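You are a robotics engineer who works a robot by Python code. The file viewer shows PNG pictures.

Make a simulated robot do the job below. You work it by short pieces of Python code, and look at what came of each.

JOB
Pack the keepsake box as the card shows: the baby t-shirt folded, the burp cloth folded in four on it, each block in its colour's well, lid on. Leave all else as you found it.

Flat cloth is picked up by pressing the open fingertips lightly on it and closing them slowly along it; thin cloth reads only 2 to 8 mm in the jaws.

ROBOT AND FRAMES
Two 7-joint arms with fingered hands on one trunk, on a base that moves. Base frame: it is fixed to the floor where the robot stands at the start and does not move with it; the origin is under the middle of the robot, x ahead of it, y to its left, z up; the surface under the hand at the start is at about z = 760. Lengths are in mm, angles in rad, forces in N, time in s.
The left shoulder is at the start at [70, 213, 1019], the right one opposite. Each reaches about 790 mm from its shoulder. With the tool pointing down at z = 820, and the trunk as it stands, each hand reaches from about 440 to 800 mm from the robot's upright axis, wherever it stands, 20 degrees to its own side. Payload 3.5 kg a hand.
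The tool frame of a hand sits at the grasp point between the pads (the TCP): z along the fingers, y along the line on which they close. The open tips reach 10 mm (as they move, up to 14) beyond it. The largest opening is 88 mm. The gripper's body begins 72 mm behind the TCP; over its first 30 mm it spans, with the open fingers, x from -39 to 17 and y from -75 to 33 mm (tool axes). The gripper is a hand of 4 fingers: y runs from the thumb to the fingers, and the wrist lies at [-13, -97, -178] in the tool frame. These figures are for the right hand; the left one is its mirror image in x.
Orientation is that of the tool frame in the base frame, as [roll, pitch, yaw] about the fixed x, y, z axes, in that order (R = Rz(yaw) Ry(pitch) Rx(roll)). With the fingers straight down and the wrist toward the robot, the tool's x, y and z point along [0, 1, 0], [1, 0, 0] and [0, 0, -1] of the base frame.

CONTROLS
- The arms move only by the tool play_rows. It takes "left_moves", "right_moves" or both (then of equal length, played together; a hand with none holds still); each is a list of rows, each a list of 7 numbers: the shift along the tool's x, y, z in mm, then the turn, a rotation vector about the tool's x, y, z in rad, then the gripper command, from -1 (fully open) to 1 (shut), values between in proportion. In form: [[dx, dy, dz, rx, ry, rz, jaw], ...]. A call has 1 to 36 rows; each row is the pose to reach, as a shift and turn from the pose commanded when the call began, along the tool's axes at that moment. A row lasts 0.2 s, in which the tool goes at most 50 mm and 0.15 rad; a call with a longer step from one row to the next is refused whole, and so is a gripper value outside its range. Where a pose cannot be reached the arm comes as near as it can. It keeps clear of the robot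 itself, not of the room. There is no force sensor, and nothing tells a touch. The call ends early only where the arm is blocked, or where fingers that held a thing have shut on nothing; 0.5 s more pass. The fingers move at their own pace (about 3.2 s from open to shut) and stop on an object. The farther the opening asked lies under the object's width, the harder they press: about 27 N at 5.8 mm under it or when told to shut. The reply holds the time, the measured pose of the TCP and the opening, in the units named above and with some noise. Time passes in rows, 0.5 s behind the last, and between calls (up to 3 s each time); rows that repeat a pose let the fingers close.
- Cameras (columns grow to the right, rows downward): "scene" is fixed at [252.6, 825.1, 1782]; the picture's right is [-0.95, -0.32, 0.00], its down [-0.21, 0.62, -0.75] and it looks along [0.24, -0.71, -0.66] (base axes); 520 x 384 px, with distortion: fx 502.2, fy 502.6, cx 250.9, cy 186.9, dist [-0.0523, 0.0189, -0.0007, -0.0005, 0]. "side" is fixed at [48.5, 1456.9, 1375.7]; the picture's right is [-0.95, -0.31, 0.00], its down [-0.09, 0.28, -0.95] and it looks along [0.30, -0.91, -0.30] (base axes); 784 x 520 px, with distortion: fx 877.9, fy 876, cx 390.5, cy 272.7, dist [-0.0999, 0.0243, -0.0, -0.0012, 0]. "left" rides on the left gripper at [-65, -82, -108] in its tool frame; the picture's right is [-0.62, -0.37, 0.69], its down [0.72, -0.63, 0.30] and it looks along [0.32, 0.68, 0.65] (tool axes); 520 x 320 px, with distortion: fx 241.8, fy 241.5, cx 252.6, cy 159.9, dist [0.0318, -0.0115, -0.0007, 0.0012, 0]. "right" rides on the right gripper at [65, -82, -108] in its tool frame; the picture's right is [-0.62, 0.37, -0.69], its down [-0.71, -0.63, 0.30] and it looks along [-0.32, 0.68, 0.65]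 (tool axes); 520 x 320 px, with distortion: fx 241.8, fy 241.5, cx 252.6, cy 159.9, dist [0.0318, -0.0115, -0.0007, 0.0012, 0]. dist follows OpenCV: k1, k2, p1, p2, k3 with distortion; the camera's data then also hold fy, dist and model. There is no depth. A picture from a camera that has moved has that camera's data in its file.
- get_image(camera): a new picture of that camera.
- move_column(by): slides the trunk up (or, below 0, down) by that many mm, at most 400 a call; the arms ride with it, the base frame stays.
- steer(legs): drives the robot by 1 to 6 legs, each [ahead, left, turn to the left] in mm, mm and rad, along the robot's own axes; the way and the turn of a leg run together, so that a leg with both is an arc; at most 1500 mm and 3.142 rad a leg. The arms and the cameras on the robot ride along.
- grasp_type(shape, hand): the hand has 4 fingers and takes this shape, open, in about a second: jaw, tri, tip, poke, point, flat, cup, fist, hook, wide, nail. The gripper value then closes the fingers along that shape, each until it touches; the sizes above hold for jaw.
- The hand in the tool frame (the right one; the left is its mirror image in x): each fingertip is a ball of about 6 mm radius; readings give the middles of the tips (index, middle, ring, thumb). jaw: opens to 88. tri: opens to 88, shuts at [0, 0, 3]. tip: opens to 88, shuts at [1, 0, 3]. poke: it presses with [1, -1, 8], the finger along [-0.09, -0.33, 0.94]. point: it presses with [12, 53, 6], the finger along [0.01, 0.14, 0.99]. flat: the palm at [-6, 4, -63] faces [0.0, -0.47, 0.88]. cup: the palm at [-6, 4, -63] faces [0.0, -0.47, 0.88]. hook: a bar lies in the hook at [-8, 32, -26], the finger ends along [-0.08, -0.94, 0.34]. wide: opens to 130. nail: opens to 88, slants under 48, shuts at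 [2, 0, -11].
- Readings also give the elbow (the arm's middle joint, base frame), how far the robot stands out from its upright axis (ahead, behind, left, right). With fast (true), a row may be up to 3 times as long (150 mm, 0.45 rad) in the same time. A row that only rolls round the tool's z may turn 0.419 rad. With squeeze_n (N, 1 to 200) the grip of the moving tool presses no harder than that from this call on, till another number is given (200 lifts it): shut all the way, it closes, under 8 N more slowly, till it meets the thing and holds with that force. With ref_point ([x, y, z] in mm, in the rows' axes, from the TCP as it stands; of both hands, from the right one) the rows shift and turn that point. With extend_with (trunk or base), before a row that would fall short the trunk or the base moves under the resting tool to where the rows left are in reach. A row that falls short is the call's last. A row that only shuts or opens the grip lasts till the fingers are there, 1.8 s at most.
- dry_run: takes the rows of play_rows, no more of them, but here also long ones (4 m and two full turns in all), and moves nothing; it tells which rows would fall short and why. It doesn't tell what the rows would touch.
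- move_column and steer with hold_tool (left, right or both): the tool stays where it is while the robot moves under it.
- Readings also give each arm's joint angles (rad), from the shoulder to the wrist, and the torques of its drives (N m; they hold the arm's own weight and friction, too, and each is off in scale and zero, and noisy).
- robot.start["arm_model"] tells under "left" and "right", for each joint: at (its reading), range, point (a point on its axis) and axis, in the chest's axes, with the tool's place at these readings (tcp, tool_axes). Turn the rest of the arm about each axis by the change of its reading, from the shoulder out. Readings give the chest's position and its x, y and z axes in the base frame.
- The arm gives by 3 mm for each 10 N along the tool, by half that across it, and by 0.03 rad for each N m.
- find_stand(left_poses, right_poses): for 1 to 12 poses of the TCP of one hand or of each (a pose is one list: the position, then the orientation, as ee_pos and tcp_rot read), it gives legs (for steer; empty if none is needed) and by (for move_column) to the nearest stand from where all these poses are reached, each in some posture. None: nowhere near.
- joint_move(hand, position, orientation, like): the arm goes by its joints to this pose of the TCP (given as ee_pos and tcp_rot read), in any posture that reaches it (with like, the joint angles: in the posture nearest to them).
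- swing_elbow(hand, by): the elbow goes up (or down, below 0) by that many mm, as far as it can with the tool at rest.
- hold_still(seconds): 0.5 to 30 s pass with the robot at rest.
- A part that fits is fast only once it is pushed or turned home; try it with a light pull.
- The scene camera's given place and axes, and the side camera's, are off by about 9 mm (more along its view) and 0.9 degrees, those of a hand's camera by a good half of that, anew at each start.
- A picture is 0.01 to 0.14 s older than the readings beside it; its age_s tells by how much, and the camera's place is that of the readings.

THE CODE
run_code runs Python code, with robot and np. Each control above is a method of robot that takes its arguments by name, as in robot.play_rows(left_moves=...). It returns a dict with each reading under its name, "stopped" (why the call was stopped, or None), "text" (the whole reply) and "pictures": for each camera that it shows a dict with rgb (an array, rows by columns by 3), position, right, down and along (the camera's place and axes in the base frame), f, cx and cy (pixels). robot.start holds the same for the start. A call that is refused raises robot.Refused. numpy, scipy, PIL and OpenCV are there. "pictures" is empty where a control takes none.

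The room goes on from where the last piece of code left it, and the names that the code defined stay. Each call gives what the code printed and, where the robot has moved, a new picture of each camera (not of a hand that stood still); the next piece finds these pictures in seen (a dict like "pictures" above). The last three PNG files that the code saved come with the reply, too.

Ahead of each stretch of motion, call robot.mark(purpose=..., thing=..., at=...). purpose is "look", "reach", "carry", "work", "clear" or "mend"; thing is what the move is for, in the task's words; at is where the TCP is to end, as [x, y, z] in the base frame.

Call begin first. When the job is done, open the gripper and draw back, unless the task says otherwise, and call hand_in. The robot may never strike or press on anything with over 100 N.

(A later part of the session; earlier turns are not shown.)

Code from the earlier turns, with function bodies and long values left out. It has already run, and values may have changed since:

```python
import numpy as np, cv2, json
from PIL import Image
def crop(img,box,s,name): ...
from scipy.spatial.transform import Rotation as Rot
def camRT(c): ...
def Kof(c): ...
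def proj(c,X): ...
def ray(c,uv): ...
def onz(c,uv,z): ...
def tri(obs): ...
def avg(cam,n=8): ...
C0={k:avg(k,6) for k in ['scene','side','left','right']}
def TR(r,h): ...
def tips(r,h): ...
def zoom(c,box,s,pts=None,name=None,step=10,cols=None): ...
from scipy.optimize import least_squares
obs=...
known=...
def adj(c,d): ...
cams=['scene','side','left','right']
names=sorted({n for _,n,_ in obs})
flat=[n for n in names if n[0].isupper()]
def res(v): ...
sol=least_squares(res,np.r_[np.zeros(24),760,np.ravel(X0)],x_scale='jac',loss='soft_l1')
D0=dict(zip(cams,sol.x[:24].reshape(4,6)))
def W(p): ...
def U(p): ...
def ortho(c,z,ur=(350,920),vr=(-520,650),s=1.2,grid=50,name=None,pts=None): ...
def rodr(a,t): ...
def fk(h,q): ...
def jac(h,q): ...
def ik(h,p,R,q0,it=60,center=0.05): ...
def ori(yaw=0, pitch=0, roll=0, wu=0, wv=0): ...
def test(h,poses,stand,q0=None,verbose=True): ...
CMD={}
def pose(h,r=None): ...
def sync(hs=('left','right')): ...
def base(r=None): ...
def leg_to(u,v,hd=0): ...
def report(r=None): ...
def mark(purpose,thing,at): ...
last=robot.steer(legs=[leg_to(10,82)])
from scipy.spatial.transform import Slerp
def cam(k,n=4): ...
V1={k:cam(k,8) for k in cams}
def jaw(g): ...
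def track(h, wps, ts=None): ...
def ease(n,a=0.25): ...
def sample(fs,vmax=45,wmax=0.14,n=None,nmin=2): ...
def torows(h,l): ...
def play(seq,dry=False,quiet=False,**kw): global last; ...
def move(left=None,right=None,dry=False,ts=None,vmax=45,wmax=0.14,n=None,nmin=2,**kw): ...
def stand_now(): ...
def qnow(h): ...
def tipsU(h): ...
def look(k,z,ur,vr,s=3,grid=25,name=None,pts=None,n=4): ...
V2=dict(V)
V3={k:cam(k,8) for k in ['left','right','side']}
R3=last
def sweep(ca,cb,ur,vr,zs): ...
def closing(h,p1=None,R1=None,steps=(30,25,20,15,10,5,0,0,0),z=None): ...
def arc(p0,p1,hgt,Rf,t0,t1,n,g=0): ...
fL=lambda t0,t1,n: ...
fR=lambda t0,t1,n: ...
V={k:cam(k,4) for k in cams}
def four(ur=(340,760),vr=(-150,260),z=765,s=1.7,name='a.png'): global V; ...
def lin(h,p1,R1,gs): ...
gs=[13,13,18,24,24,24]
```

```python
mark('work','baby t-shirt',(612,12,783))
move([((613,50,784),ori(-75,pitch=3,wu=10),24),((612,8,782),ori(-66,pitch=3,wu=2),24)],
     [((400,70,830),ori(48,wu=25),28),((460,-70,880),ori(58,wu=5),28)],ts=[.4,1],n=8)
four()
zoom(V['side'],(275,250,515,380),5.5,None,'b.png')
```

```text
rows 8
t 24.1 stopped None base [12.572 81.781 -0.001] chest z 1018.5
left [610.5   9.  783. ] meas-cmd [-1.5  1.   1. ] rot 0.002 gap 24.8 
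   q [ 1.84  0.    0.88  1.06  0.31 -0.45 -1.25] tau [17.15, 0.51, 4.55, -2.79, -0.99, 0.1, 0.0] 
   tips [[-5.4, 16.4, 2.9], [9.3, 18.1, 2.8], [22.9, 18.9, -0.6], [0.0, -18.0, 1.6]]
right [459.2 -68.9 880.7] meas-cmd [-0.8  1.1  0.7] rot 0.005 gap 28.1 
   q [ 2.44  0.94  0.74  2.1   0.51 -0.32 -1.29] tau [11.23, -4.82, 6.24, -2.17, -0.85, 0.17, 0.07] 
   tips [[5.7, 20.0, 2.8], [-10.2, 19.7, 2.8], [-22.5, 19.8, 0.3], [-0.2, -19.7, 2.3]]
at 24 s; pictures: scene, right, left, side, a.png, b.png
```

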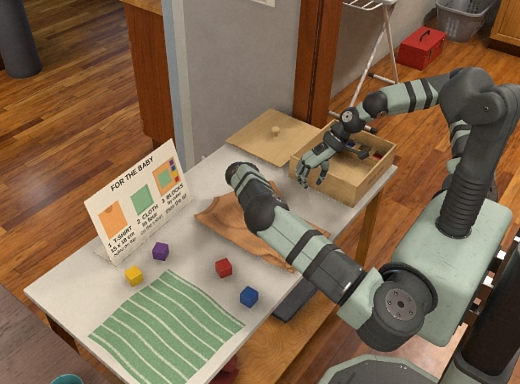

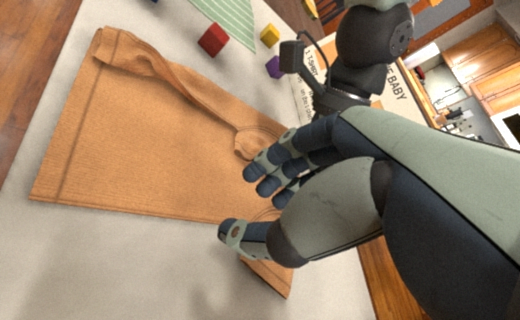

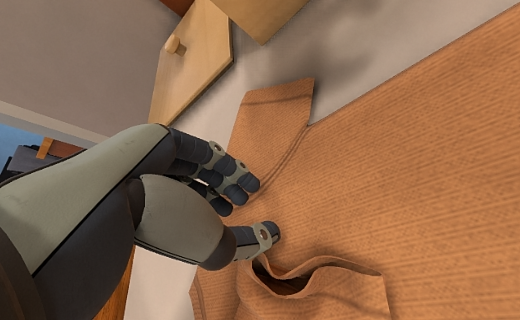

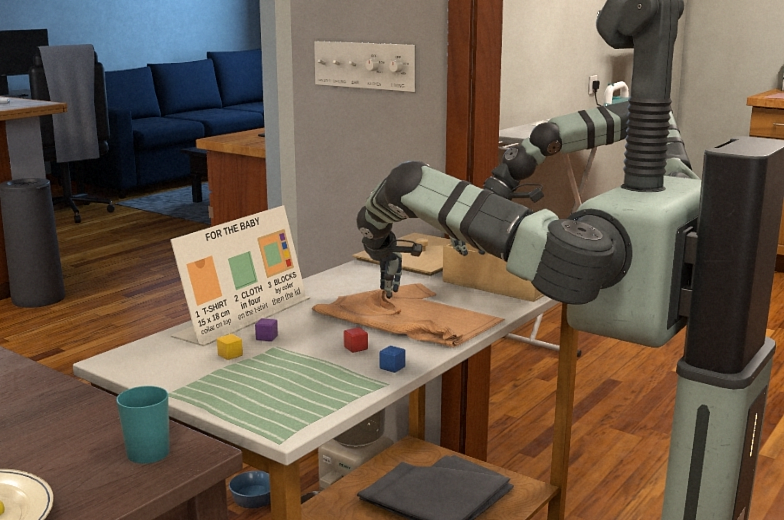

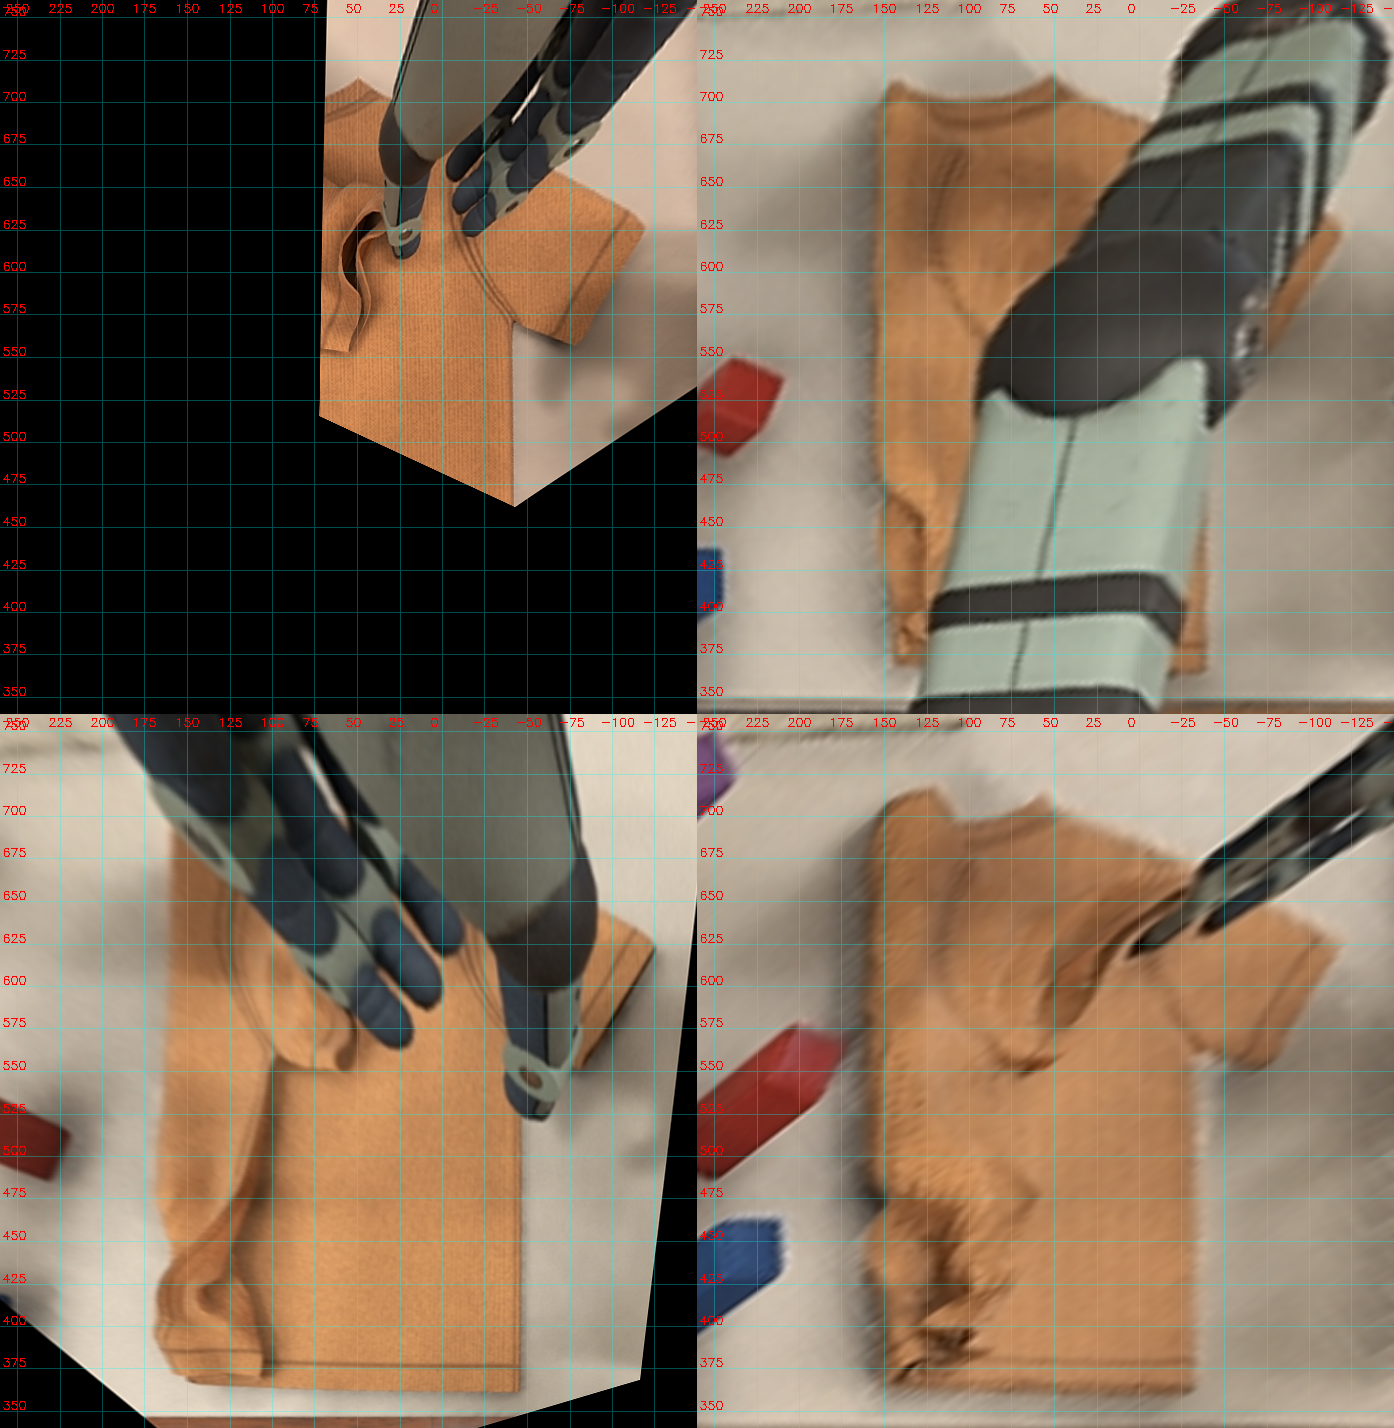

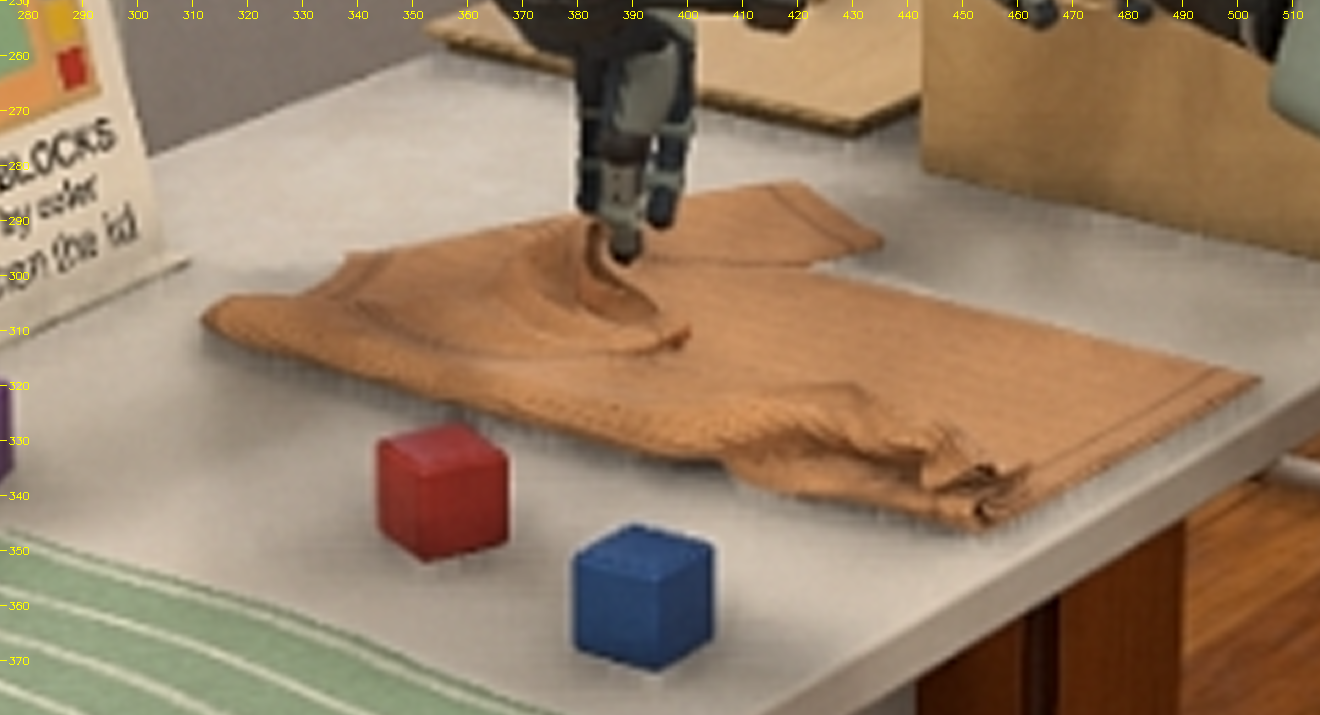

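```python
V['right']=cam('right',16);V['side']=cam('side',16)
zoom(V['right'],(70,10,270,170),6.5,None,'a.png')
zoom(V['side'],(385,300,485,360),13,None,'b.png')
```

```text
at 24 s; pictures: a.png, b.png
```

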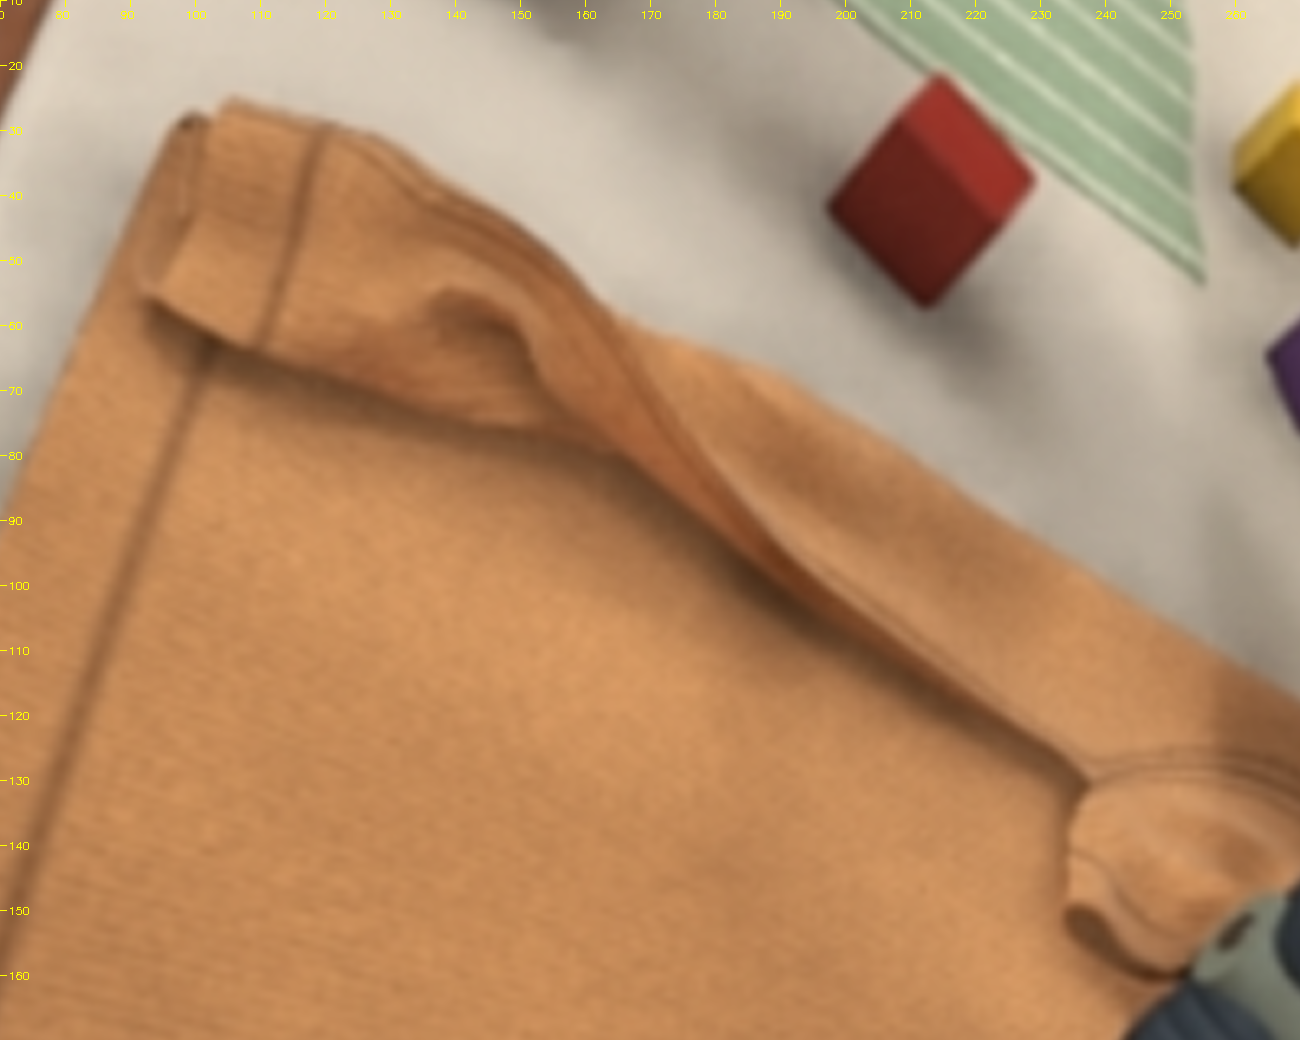

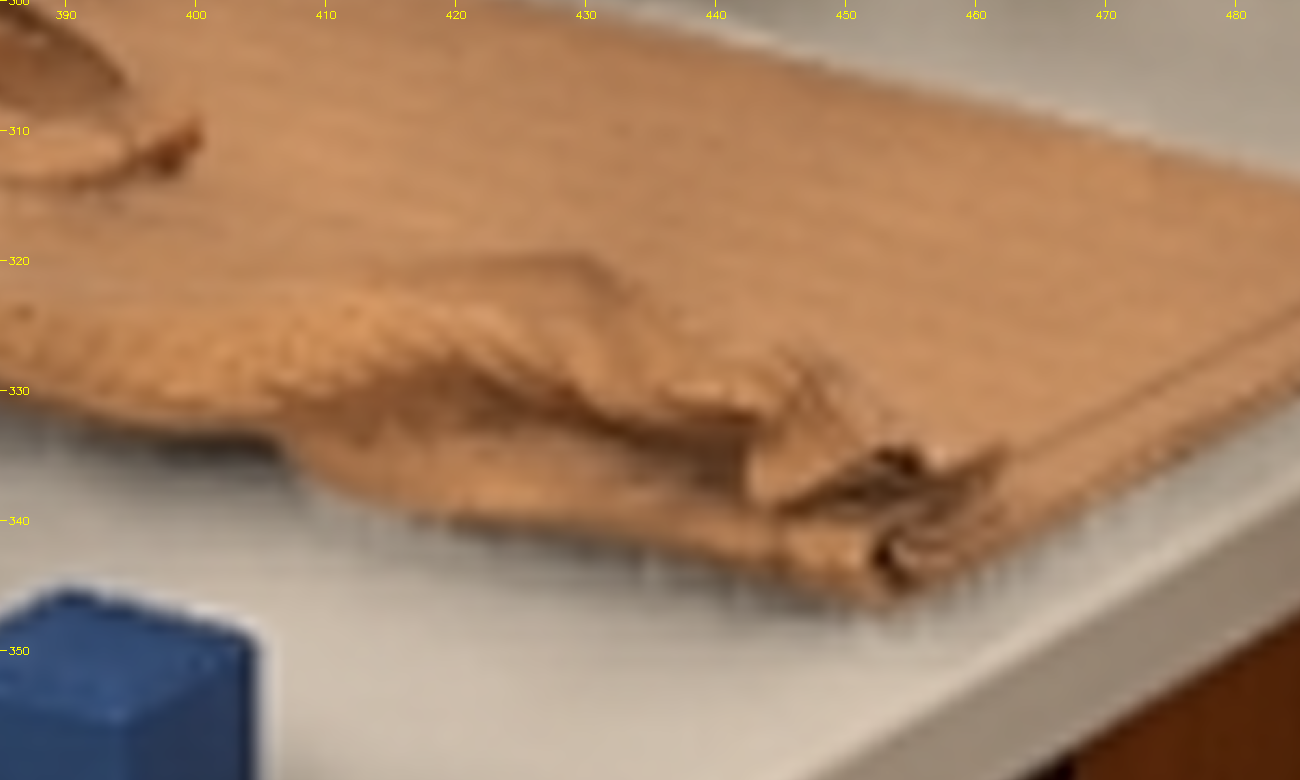

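```python
def multi(specs,vmax=45,wmax=0.14,n=None,dry=False,**kw):
    fs={h:track(h,w,ts) for h,(w,ts) in specs.items()}
    return play(sample(fs,vmax,wmax,n),dry,**kw)
mark('work','baby t-shirt',(408,55,781))
sp={'left':([((560,70,830),ori(-72),22),((435,178,812),ori(-88),20),((408,182,780),ori(-90),20),((408,120,780),ori(-90),20),((408,50,781),ori(-90),20)],[.17,.42,.55,.77,1]),
    'right':([((490,-85,875),ori(60),27),((600,-82,825),ori(65),26),((604,-82,796),ori(65),26)],[.25,.7,1])}
multi(sp,n=22,dry=True)
multi(sp,n=22)
four()
zoom(V['side'],(275,250,515,380),5.5,None,'b.png')
```

```text
every row is in reach
left fingertips at the last pose, as now bent (base frame): [[392.0, -96.0, 778.0], [405.0, -101.0, 778.0], [418.0, -107.0, 782.0], [408.0, -64.0, 779.0]]
right fingertips at the last pose, as now bent (base frame): [[556.0, -251.0, 794.0], [567.0, -262.0, 794.0], [576.0, -271.0, 796.0], [532.0, -284.0, 795.0]]
rows 22
t 29.4 stopped None base [12.572 81.781 -0.001] chest z 1018.5
left [407.7  51.5 781.7] meas-cmd [-0.3  1.5  0.7] rot 0.004 gap 20.0 
   q [ 2.08  0.32  0.87  1.97  0.25 -0.2  -1.43] tau [12.67, -0.85, 5.19, -1.73, -1.05, 0.01, -0.04] 
   tips [[-3.9, 16.7, 3.3], [8.2, 15.1, 3.0], [23.0, 16.6, 0.0], [0.2, -16.1, 2.2]]
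right [603.9 -81.  796.5] meas-cmd [-0.1  1.   0.5] rot 0.006 gap 27.1 
   q [ 1.99  0.56  0.75  1.34  0.33 -0.59 -1.56] tau [16.94, -1.51, 5.47, -2.78, -0.85, 0.0, 0.04] 
   tips [[4.4, 19.5, 2.5], [-8.7, 18.9, 3.6], [-22.5, 19.8, 0.3], [-0.2, -19.7, 2.3]]
at 29 s; pictures: scene, right, left, side, a.png, b.png
```

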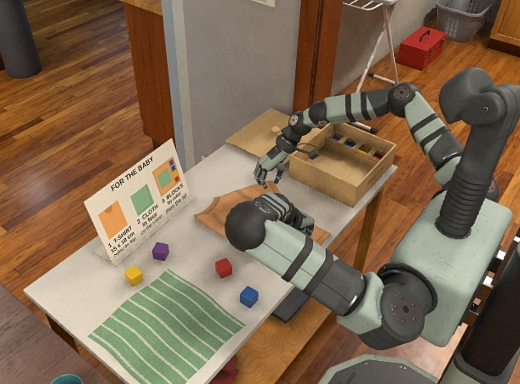

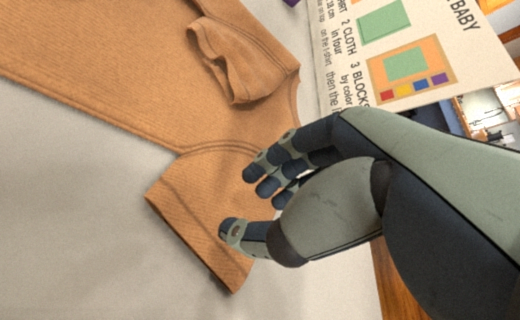

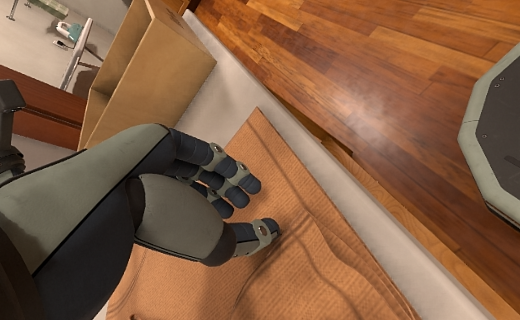

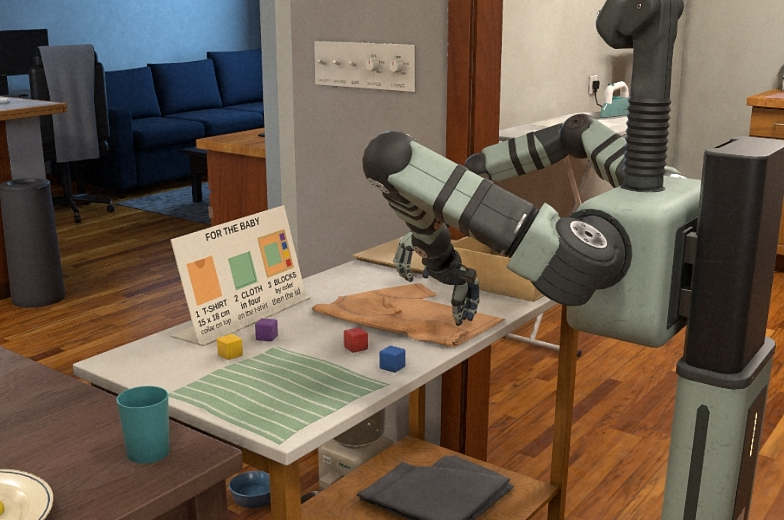

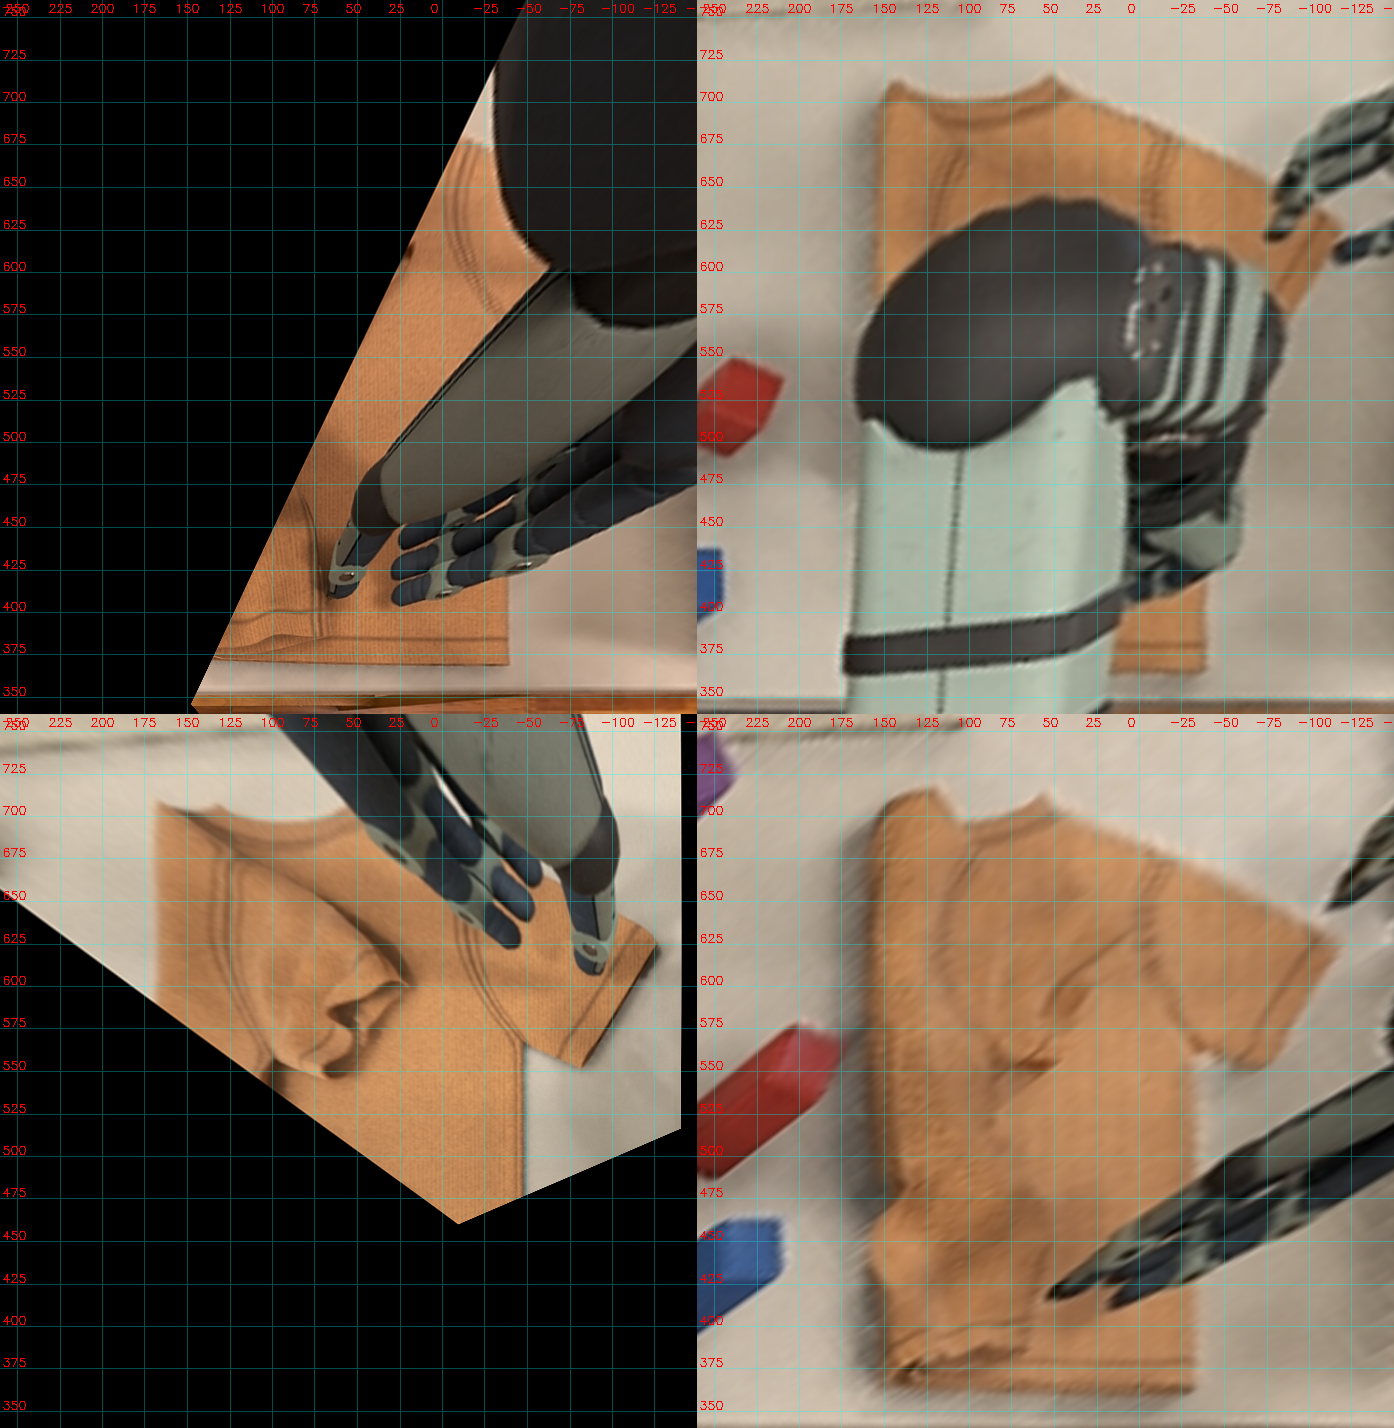

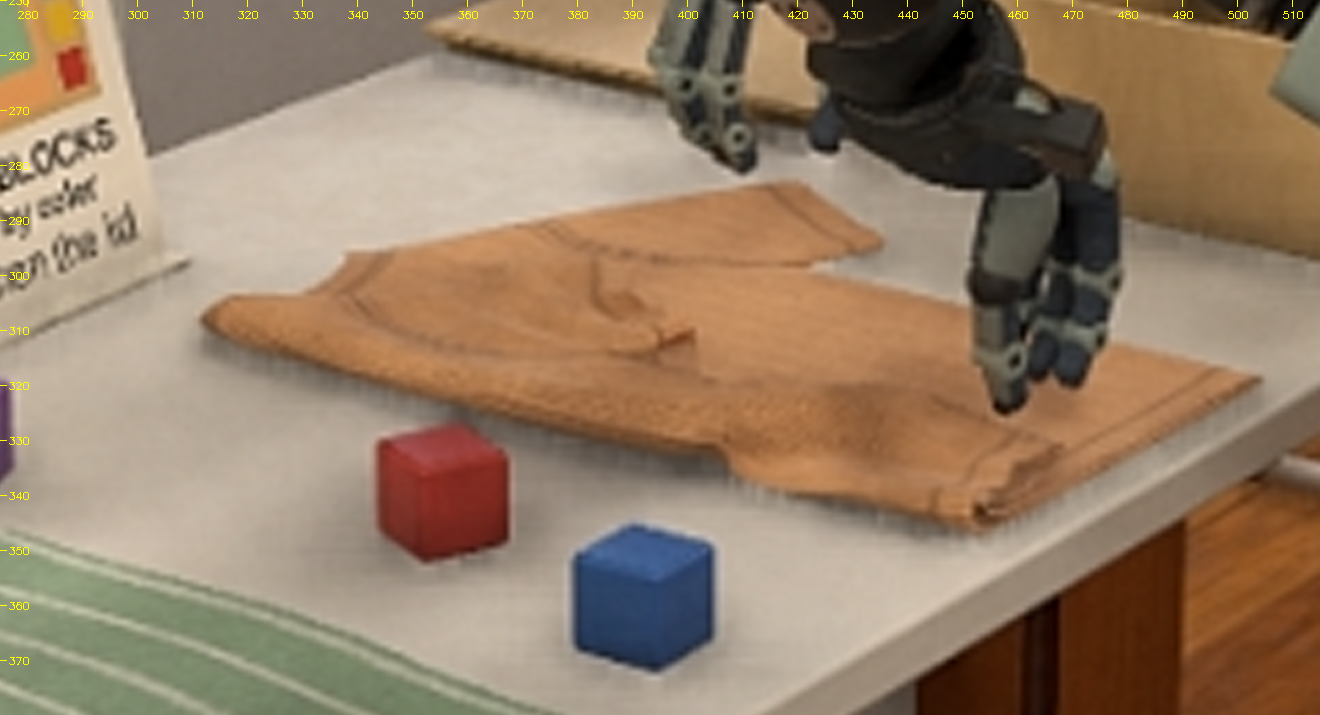

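```python
def px(c,z,ur,vr,s,q,r): return proj(c,W([ur[1]-r/s,vr[1]-q/s,z]))
views={'scene':('scene',C0['scene']),'side':('side',C0['side']),'left':('left',C0['left']),'right':('right',C0['right']),
 'l1':('left',V1['left']['raw']),'r1':('right',V1['right']['raw']),'l2':('left',V2['left']['raw']),'r2':('right',V2['right']['raw'])}
obs2=list(obs)
for n,p in dict(F=(797,171),G=(1022,172),D=(370,408),E=(488,587),AL=(573,551),A=(308,411),K=(103,141),L=(901,84)).items(): obs2.append(('l1',n,px(V1['left'],762,(420,800),(0,450),2.5,*p)))
for n,p in dict(G=(279,181),H=(707,417),I=(594,594),AR=(501,551),bFL=(837,338)).items(): obs2.append(('r1',n,px(V1['right'],762,(400,800),(-300,150),2.5,*p)))
for n,p in dict(D=(158,271),E=(303,497),AL=(414,448)).items(): obs2.append(('l2',n,px(V2['left'],763,(520,720),(150,350),3.2,*p)))
obs2+=[('r2','J',np.array([188.3,206.3])),('r2','B',np.array([133,48.])),('r1','knob',np.array([261.,160.]))][:2]
tipobs=[('left',V3['left']['raw'],tips(R3,'left'),[(250.4,180.4),(238.2,194),(222.9,204),(272.7,234.4)]),
        ('right',V3['right']['raw'],tips(R3,'right'),[(252.2,173.6),(265.3,187.1),(280.9,198.7),(227.3,229.6)])]
hv=[k for k in views if k not in('scene','side')]
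def shift(c,d):
    o=dict(c);R=Rot.from_rotvec(d[3:]).as_matrix(); o['position']=c['position']+d[:3]
    for k in ['right','down','along']: o[k]=R@c[k]
    return o
def res2(v):
    D=v[:24].reshape(4,6); zt=v[24]; E=v[25:25+6*len(hv)].reshape(-1,6); X=v[25+6*len(hv):].reshape(-1,3)
    cs={k:adj(c,D[cams.index(t)]) for k,(t,c) in views.items()}
    for i,k in enumerate(hv): cs[k]=shift(cs[k],E[i])
    r=[]
    for k,n,uv in obs2: r+=list((proj(cs[k],X[names.index(n)])-uv)/0.8)
    for k,p,uv in known: r+=list((proj(cs[k],p)-uv)/1.5)
    for k,c,P_,uv in tipobs: r+=list(((proj(adj(c,D[cams.index(k)]),P_)-np.array(uv))/np.array([1.2,1.2,1.2,2])[:,None]).ravel())
    for i,k in enumerate(cams):
        f=1 if i<2 else 0.55
        r+=list(D[i,:3]/(np.array([5,5,8])*f))+list(D[i,3:]/(0.009*f))
    r+=list((E/np.array([2.5,2.5,2.5,.004,.004,.004])).ravel())
    r+=list(((E[0]-E[2])/np.array([1,1,1,.003,.003,.003])))+list(((E[1]-E[3])/np.array([1,1,1,.003,.003,.003])))
    for n in flat: r.append((X[names.index(n),2]-zt-(0 if n in 'KL' else 1 if n in('A','B','C','CN') else 3))/1.5)
    zb=[X[names.index(n),2] for n in ['bFL','bFR','bNR','bNL']]
    r+=list((np.array(zb)-np.mean(zb))/0.5); r.append((X[names.index('tNR'),2]-zt)/1); r.append((zt-760)/6)
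    return np.array(r)
s2=least_squares(res2,np.r_[sol.x[:25],np.zeros(6*len(hv)),sol.x[25:]],x_scale='jac',loss='soft_l1')
D1=dict(zip(cams,s2.x[:24].reshape(4,6))); print(D1,s2.x[24],s2.cost)
for k,e in zip(hv,s2.x[25:25+6*len(hv)].reshape(-1,6)): print(k,U(e[:3]).round(1),e[3:].round(4))
PT=dict(zip(names,s2.x[25+6*len(hv):].reshape(-1,3)))
for n in names: print(n,U(PT[n]).round(1),end='; ')
for k,c,P_,uv in tipobs: print('\n',(proj(adj(c,D1[k]),P_)-np.array(uv)).round(1).tolist())
Dold=D0; D0=D1
a=look('left',759,(330,530),(-80,120),3.2,pts=tipsU('left'))
b=look('right',761,(520,720),(-180,20),3.2,pts=tipsU('right'))
Image.fromarray(np.hstack([a,b])).save('a.png')
```

```text
{'scene': array([ 3.329,  2.682, -5.159,  0.004, -0.009,  0.017]), 'side': array([-4.441,  0.034, -6.19 ,  0.007, -0.005,  0.   ]), 'left': array([ 2.003, -1.432, -6.415, -0.004, -0.007,  0.   ]), 'right': array([-0.367,  3.045, -0.76 , -0.002, -0.001, -0.004])} 755.8806461371637 32.20482615647988
left [ 0.3 -1.5  0.2] [-0.001 -0.    -0.   ]
right [1.3 1.5 0.2] [ 0.001 -0.002  0.001]
l1 [ 0.  -1.6  0.2] [-0.001  0.001 -0.002]
r1 [1.1 0.8 0. ] [-0.001 -0.001 -0.   ]
l2 [-0.2 -0.9  0.4] [-0.     0.    -0.001]
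r2 [-0.7  1.2  2.7] [ 0.001 -0.001 -0.   ]
A [637.7 325.6 756.1]; AL [580.2 217.1 758.6]; AR [577.4 -53.6 758.8]; B [372.6 332.9 756.6]; C [639.4 585.3 756.4]; CN [377.9 594.  756.9]; D [637.3 298.9 758.6]; E [565.1 252.5 758.4]; F [730.4 126.9 758.7]; G [730.1  35.6 759.2]; H [ 635.2 -135.8  759. ]; HR [377.  -52.8 758.9]; I [562.8 -89.8 759.1]; J [378.2 213.5 759.4]; K [745.1 405.1 757.5]; L [769.7  83.9 756.4]; bFL [ 604.1 -178.3  839.2]; bFR [ 602.1 -440.8  839.3]; bNL [ 373.2 -178.4  839.3]; bNR [ 374.1 -441.5  839.2]; knob [ 754.4 -314.6  796.7]; lFL [ 869.2 -183.6  768.4]; lFR [ 872.1 -445.5  768.7]; tNR [ 352.2 -442.4  755.7]; 
 [[0.2, 0.2], [-0.1, -0.8], [0.7, 0.7], [-2.4, 0.7]]

 [[0.2, -0.2], [-1.3, 1.2], [-0.3, -0.2], [2.7, 1.8]]
at 29 s; pictures: a.png
```

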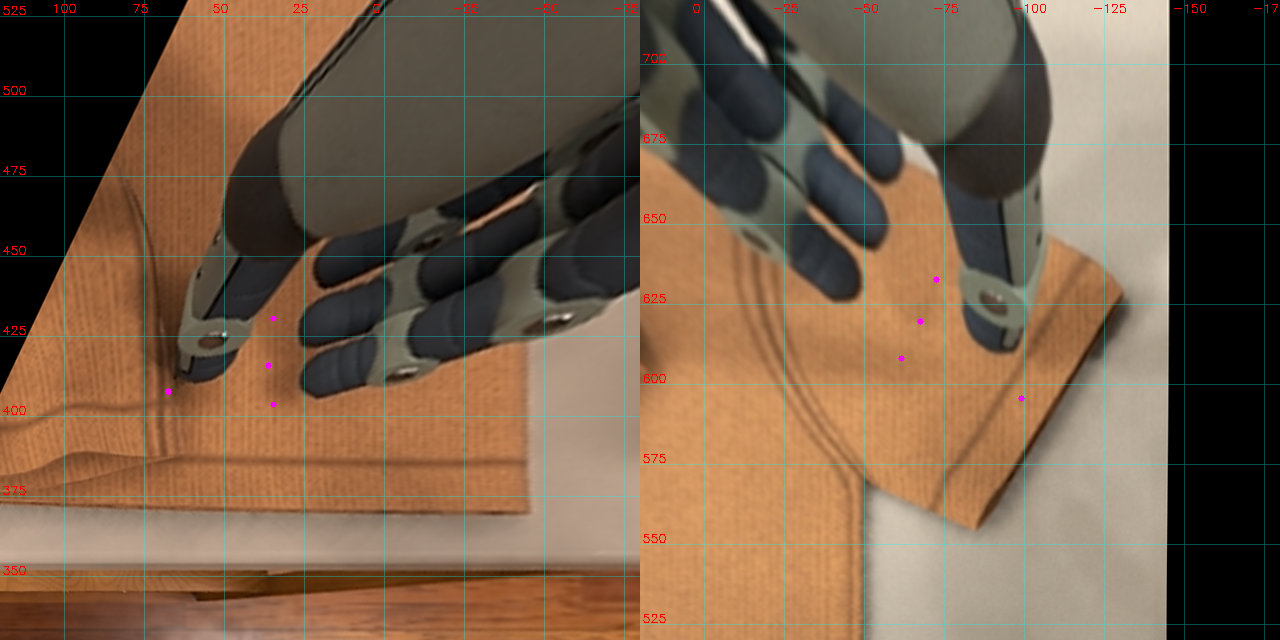

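```python
mark('reach','baby t-shirt',(386,-30,763))
multi({'left':([((398,10,790),ori(-90,pitch=1),22),((386,-30,782),ori(-90,pitch=2),22),((386,-30.5,763),ori(-90,pitch=2),22)],[.3,.62,1]),
       'right':([((603,-84,764.5),ori(65,pitch=1),26)],[1])},n=8)
V={k:cam(k,4) for k in ['left','right']}
Image.fromarray(np.hstack([zoom(V['left'],(190,120,340,300),4.5),zoom(V['right'],(190,120,340,300),4.5)])).save('a.png')
```

```text
rows 8
t 31.5 stopped None base [12.572 81.781 -0.001] chest z 1018.4
left [384.4 -30.2 767.5] meas-cmd [-1.6  0.3  4.5] rot 0.004 gap 21.9 
   q [ 1.98  0.1   0.96  1.87  0.25 -0.09 -1.31] tau [11.09, -0.8, 3.32, -1.08, -0.19, 0.05, -0.02] 
   tips [[-4.9, 16.9, 3.5], [9.0, 18.2, 2.9], [23.6, 18.5, 0.0], [0.2, -18.4, 2.2]]
right [602.7 -82.4 768.8] meas-cmd [-0.3  1.6  4.3] rot 0.004 gap 25.3 
   q [ 1.92  0.57  0.74  1.33  0.27 -0.56 -1.58] tau [13.61, -1.97, 3.69, -1.99, -0.14, 0.0, 0.0] 
   tips [[4.4, 19.5, 2.5], [-10.5, 19.3, 3.2], [-22.5, 19.8, 0.3], [0.2, -19.9, 2.7]]
at 31 s; pictures: scene, right, left, side, a.png
```

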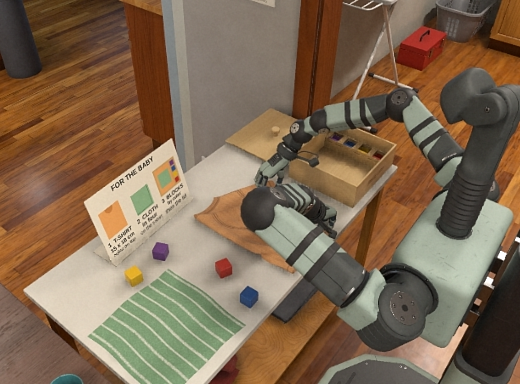

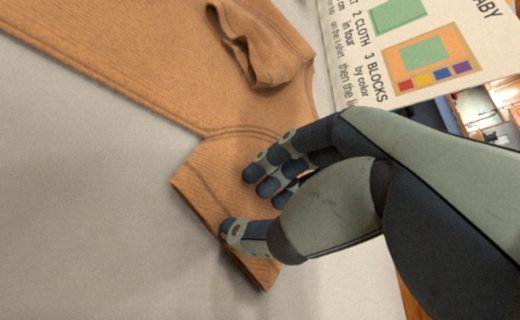

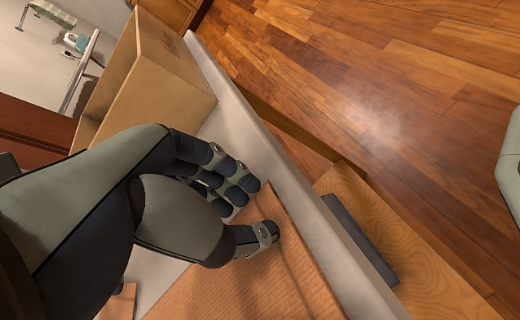

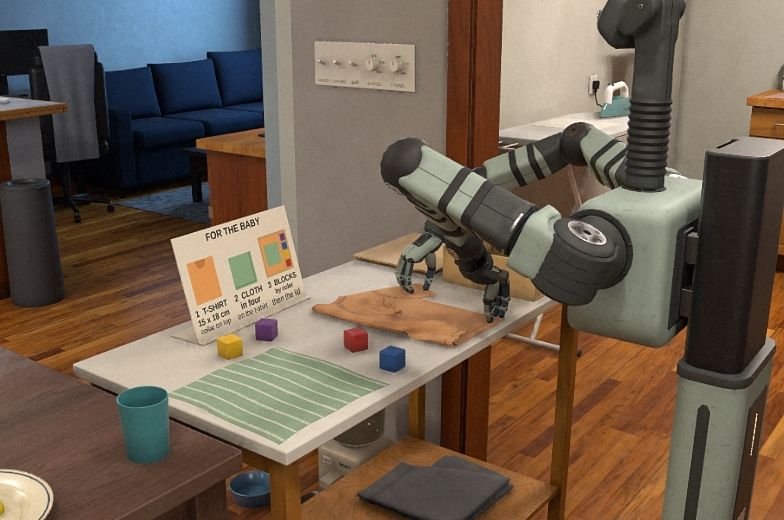

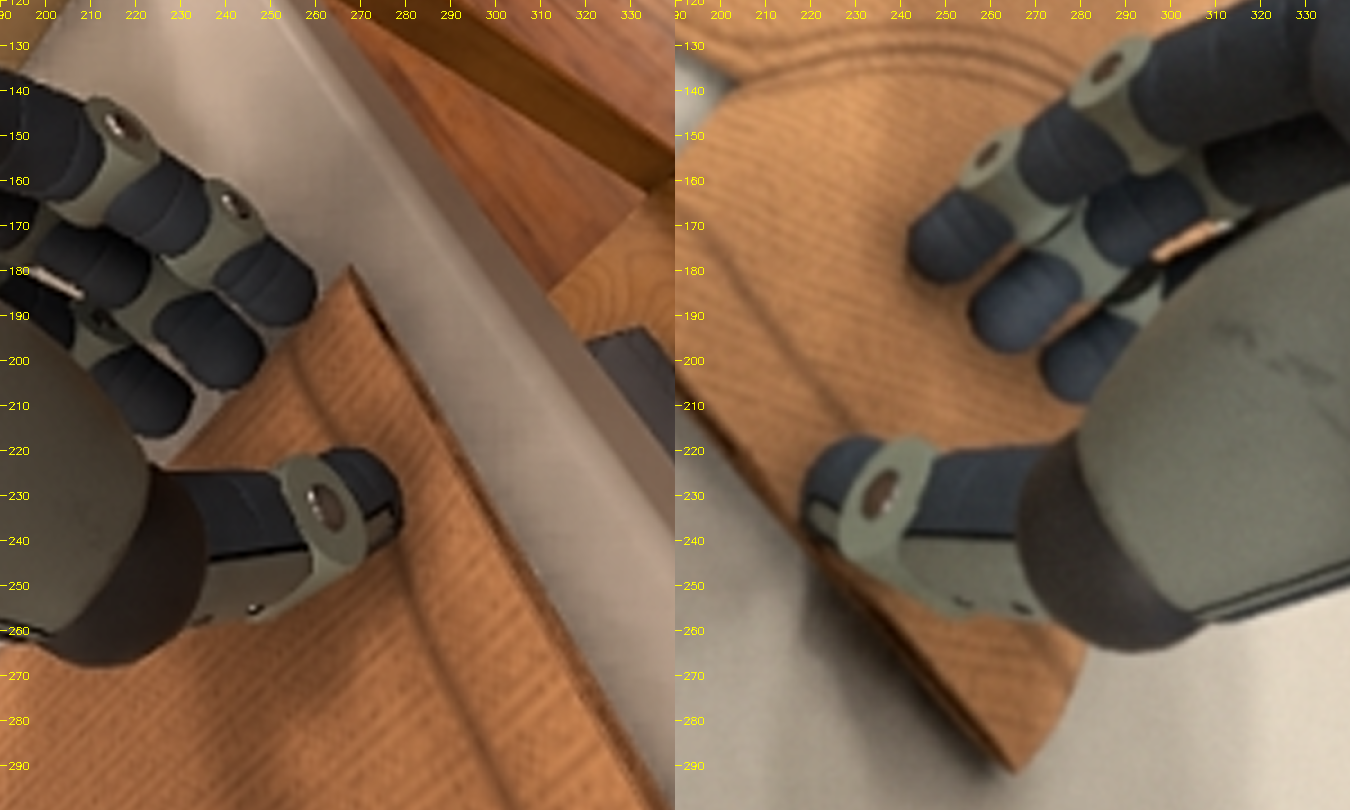

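```python
mark('work','baby t-shirt',(386,-16,764.5))
play({'left':closing('left',(386,-16,764.5),None,(22,18,14,10,5,0,0,0),z=764.5),'right':closing('right',(607.5,-74.5,765.5),None,(26,21,16,11,5,0,0,0),z=765.5)})
V={k:cam(k,4) for k in ['left','right']}
Image.fromarray(np.hstack([zoom(V['left'],(190,120,340,300),4.5),zoom(V['right'],(170,120,320,300),4.5)])).save('a.png')
```

```text
rows 8
t 33.5 stopped None base [12.572 81.781 -0.001] chest z 1018.3
left [384.3 -16.5 767.9] meas-cmd [-1.7 -0.5  3.4] rot 0.006 gap 0.0 
   q [ 1.99  0.14  0.94  1.91  0.23 -0.09 -1.34] tau [11.91, -0.25, 3.37, -1.25, 0.08, 0.08, -0.07] 
   tips [[-6.0, 2.0, 4.1], [8.8, 0.9, 4.5], [22.5, -1.7, 0.8], [1.2, -2.9, 2.3]]
right [606.2 -73.4 767.1] meas-cmd [-1.3  1.1  1.6] rot 0.002 gap 5.3 
   q [ 1.91  0.54  0.75  1.31  0.27 -0.56 -1.56] tau [15.27, -1.75, 4.86, -2.47, -0.59, 0.1, 0.01] 
   tips [[12.3, 5.5, 1.8], [-9.1, 9.3, 2.3], [-23.0, 4.1, -0.5], [0.8, 2.1, -2.4]]
at 34 s; pictures: scene, right, left, side, a.png
```

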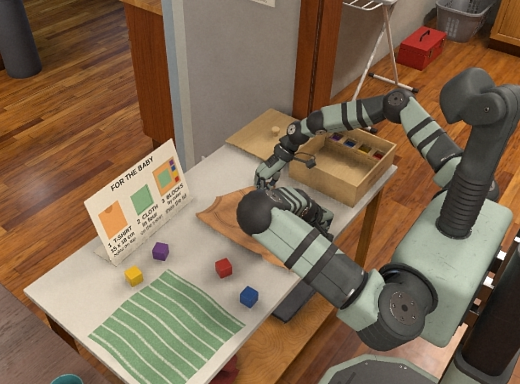

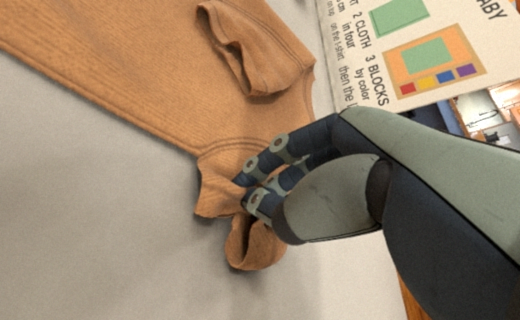

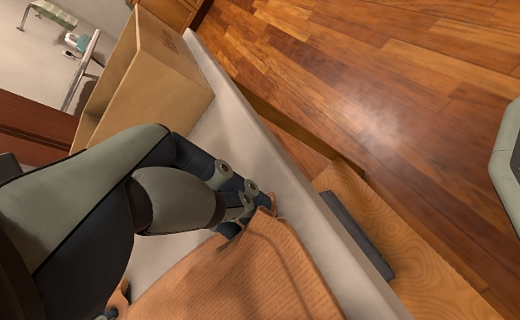

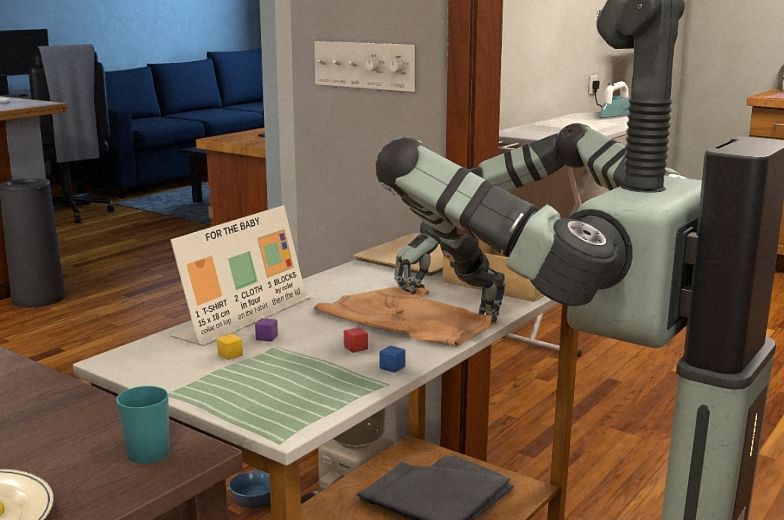

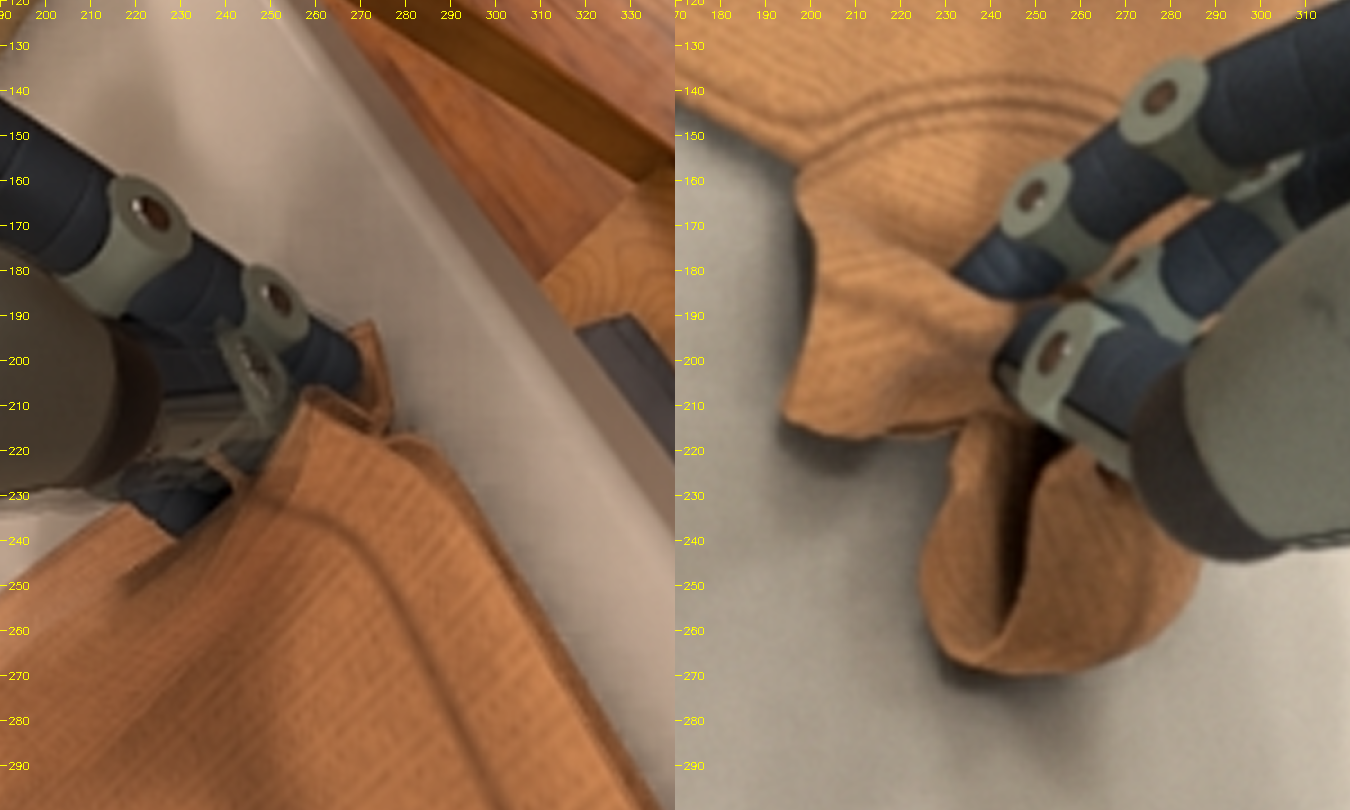

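```python
c=cam('left',1); s_=cam('side',8)
zoom(c,(190,150,330,280),9,tips(last,'left'),'a.png')
zoom(s_,(440,270,530,350),12,tips(last,'left'),'b.png')
```

```text
at 34 s; pictures: a.png, b.png
```

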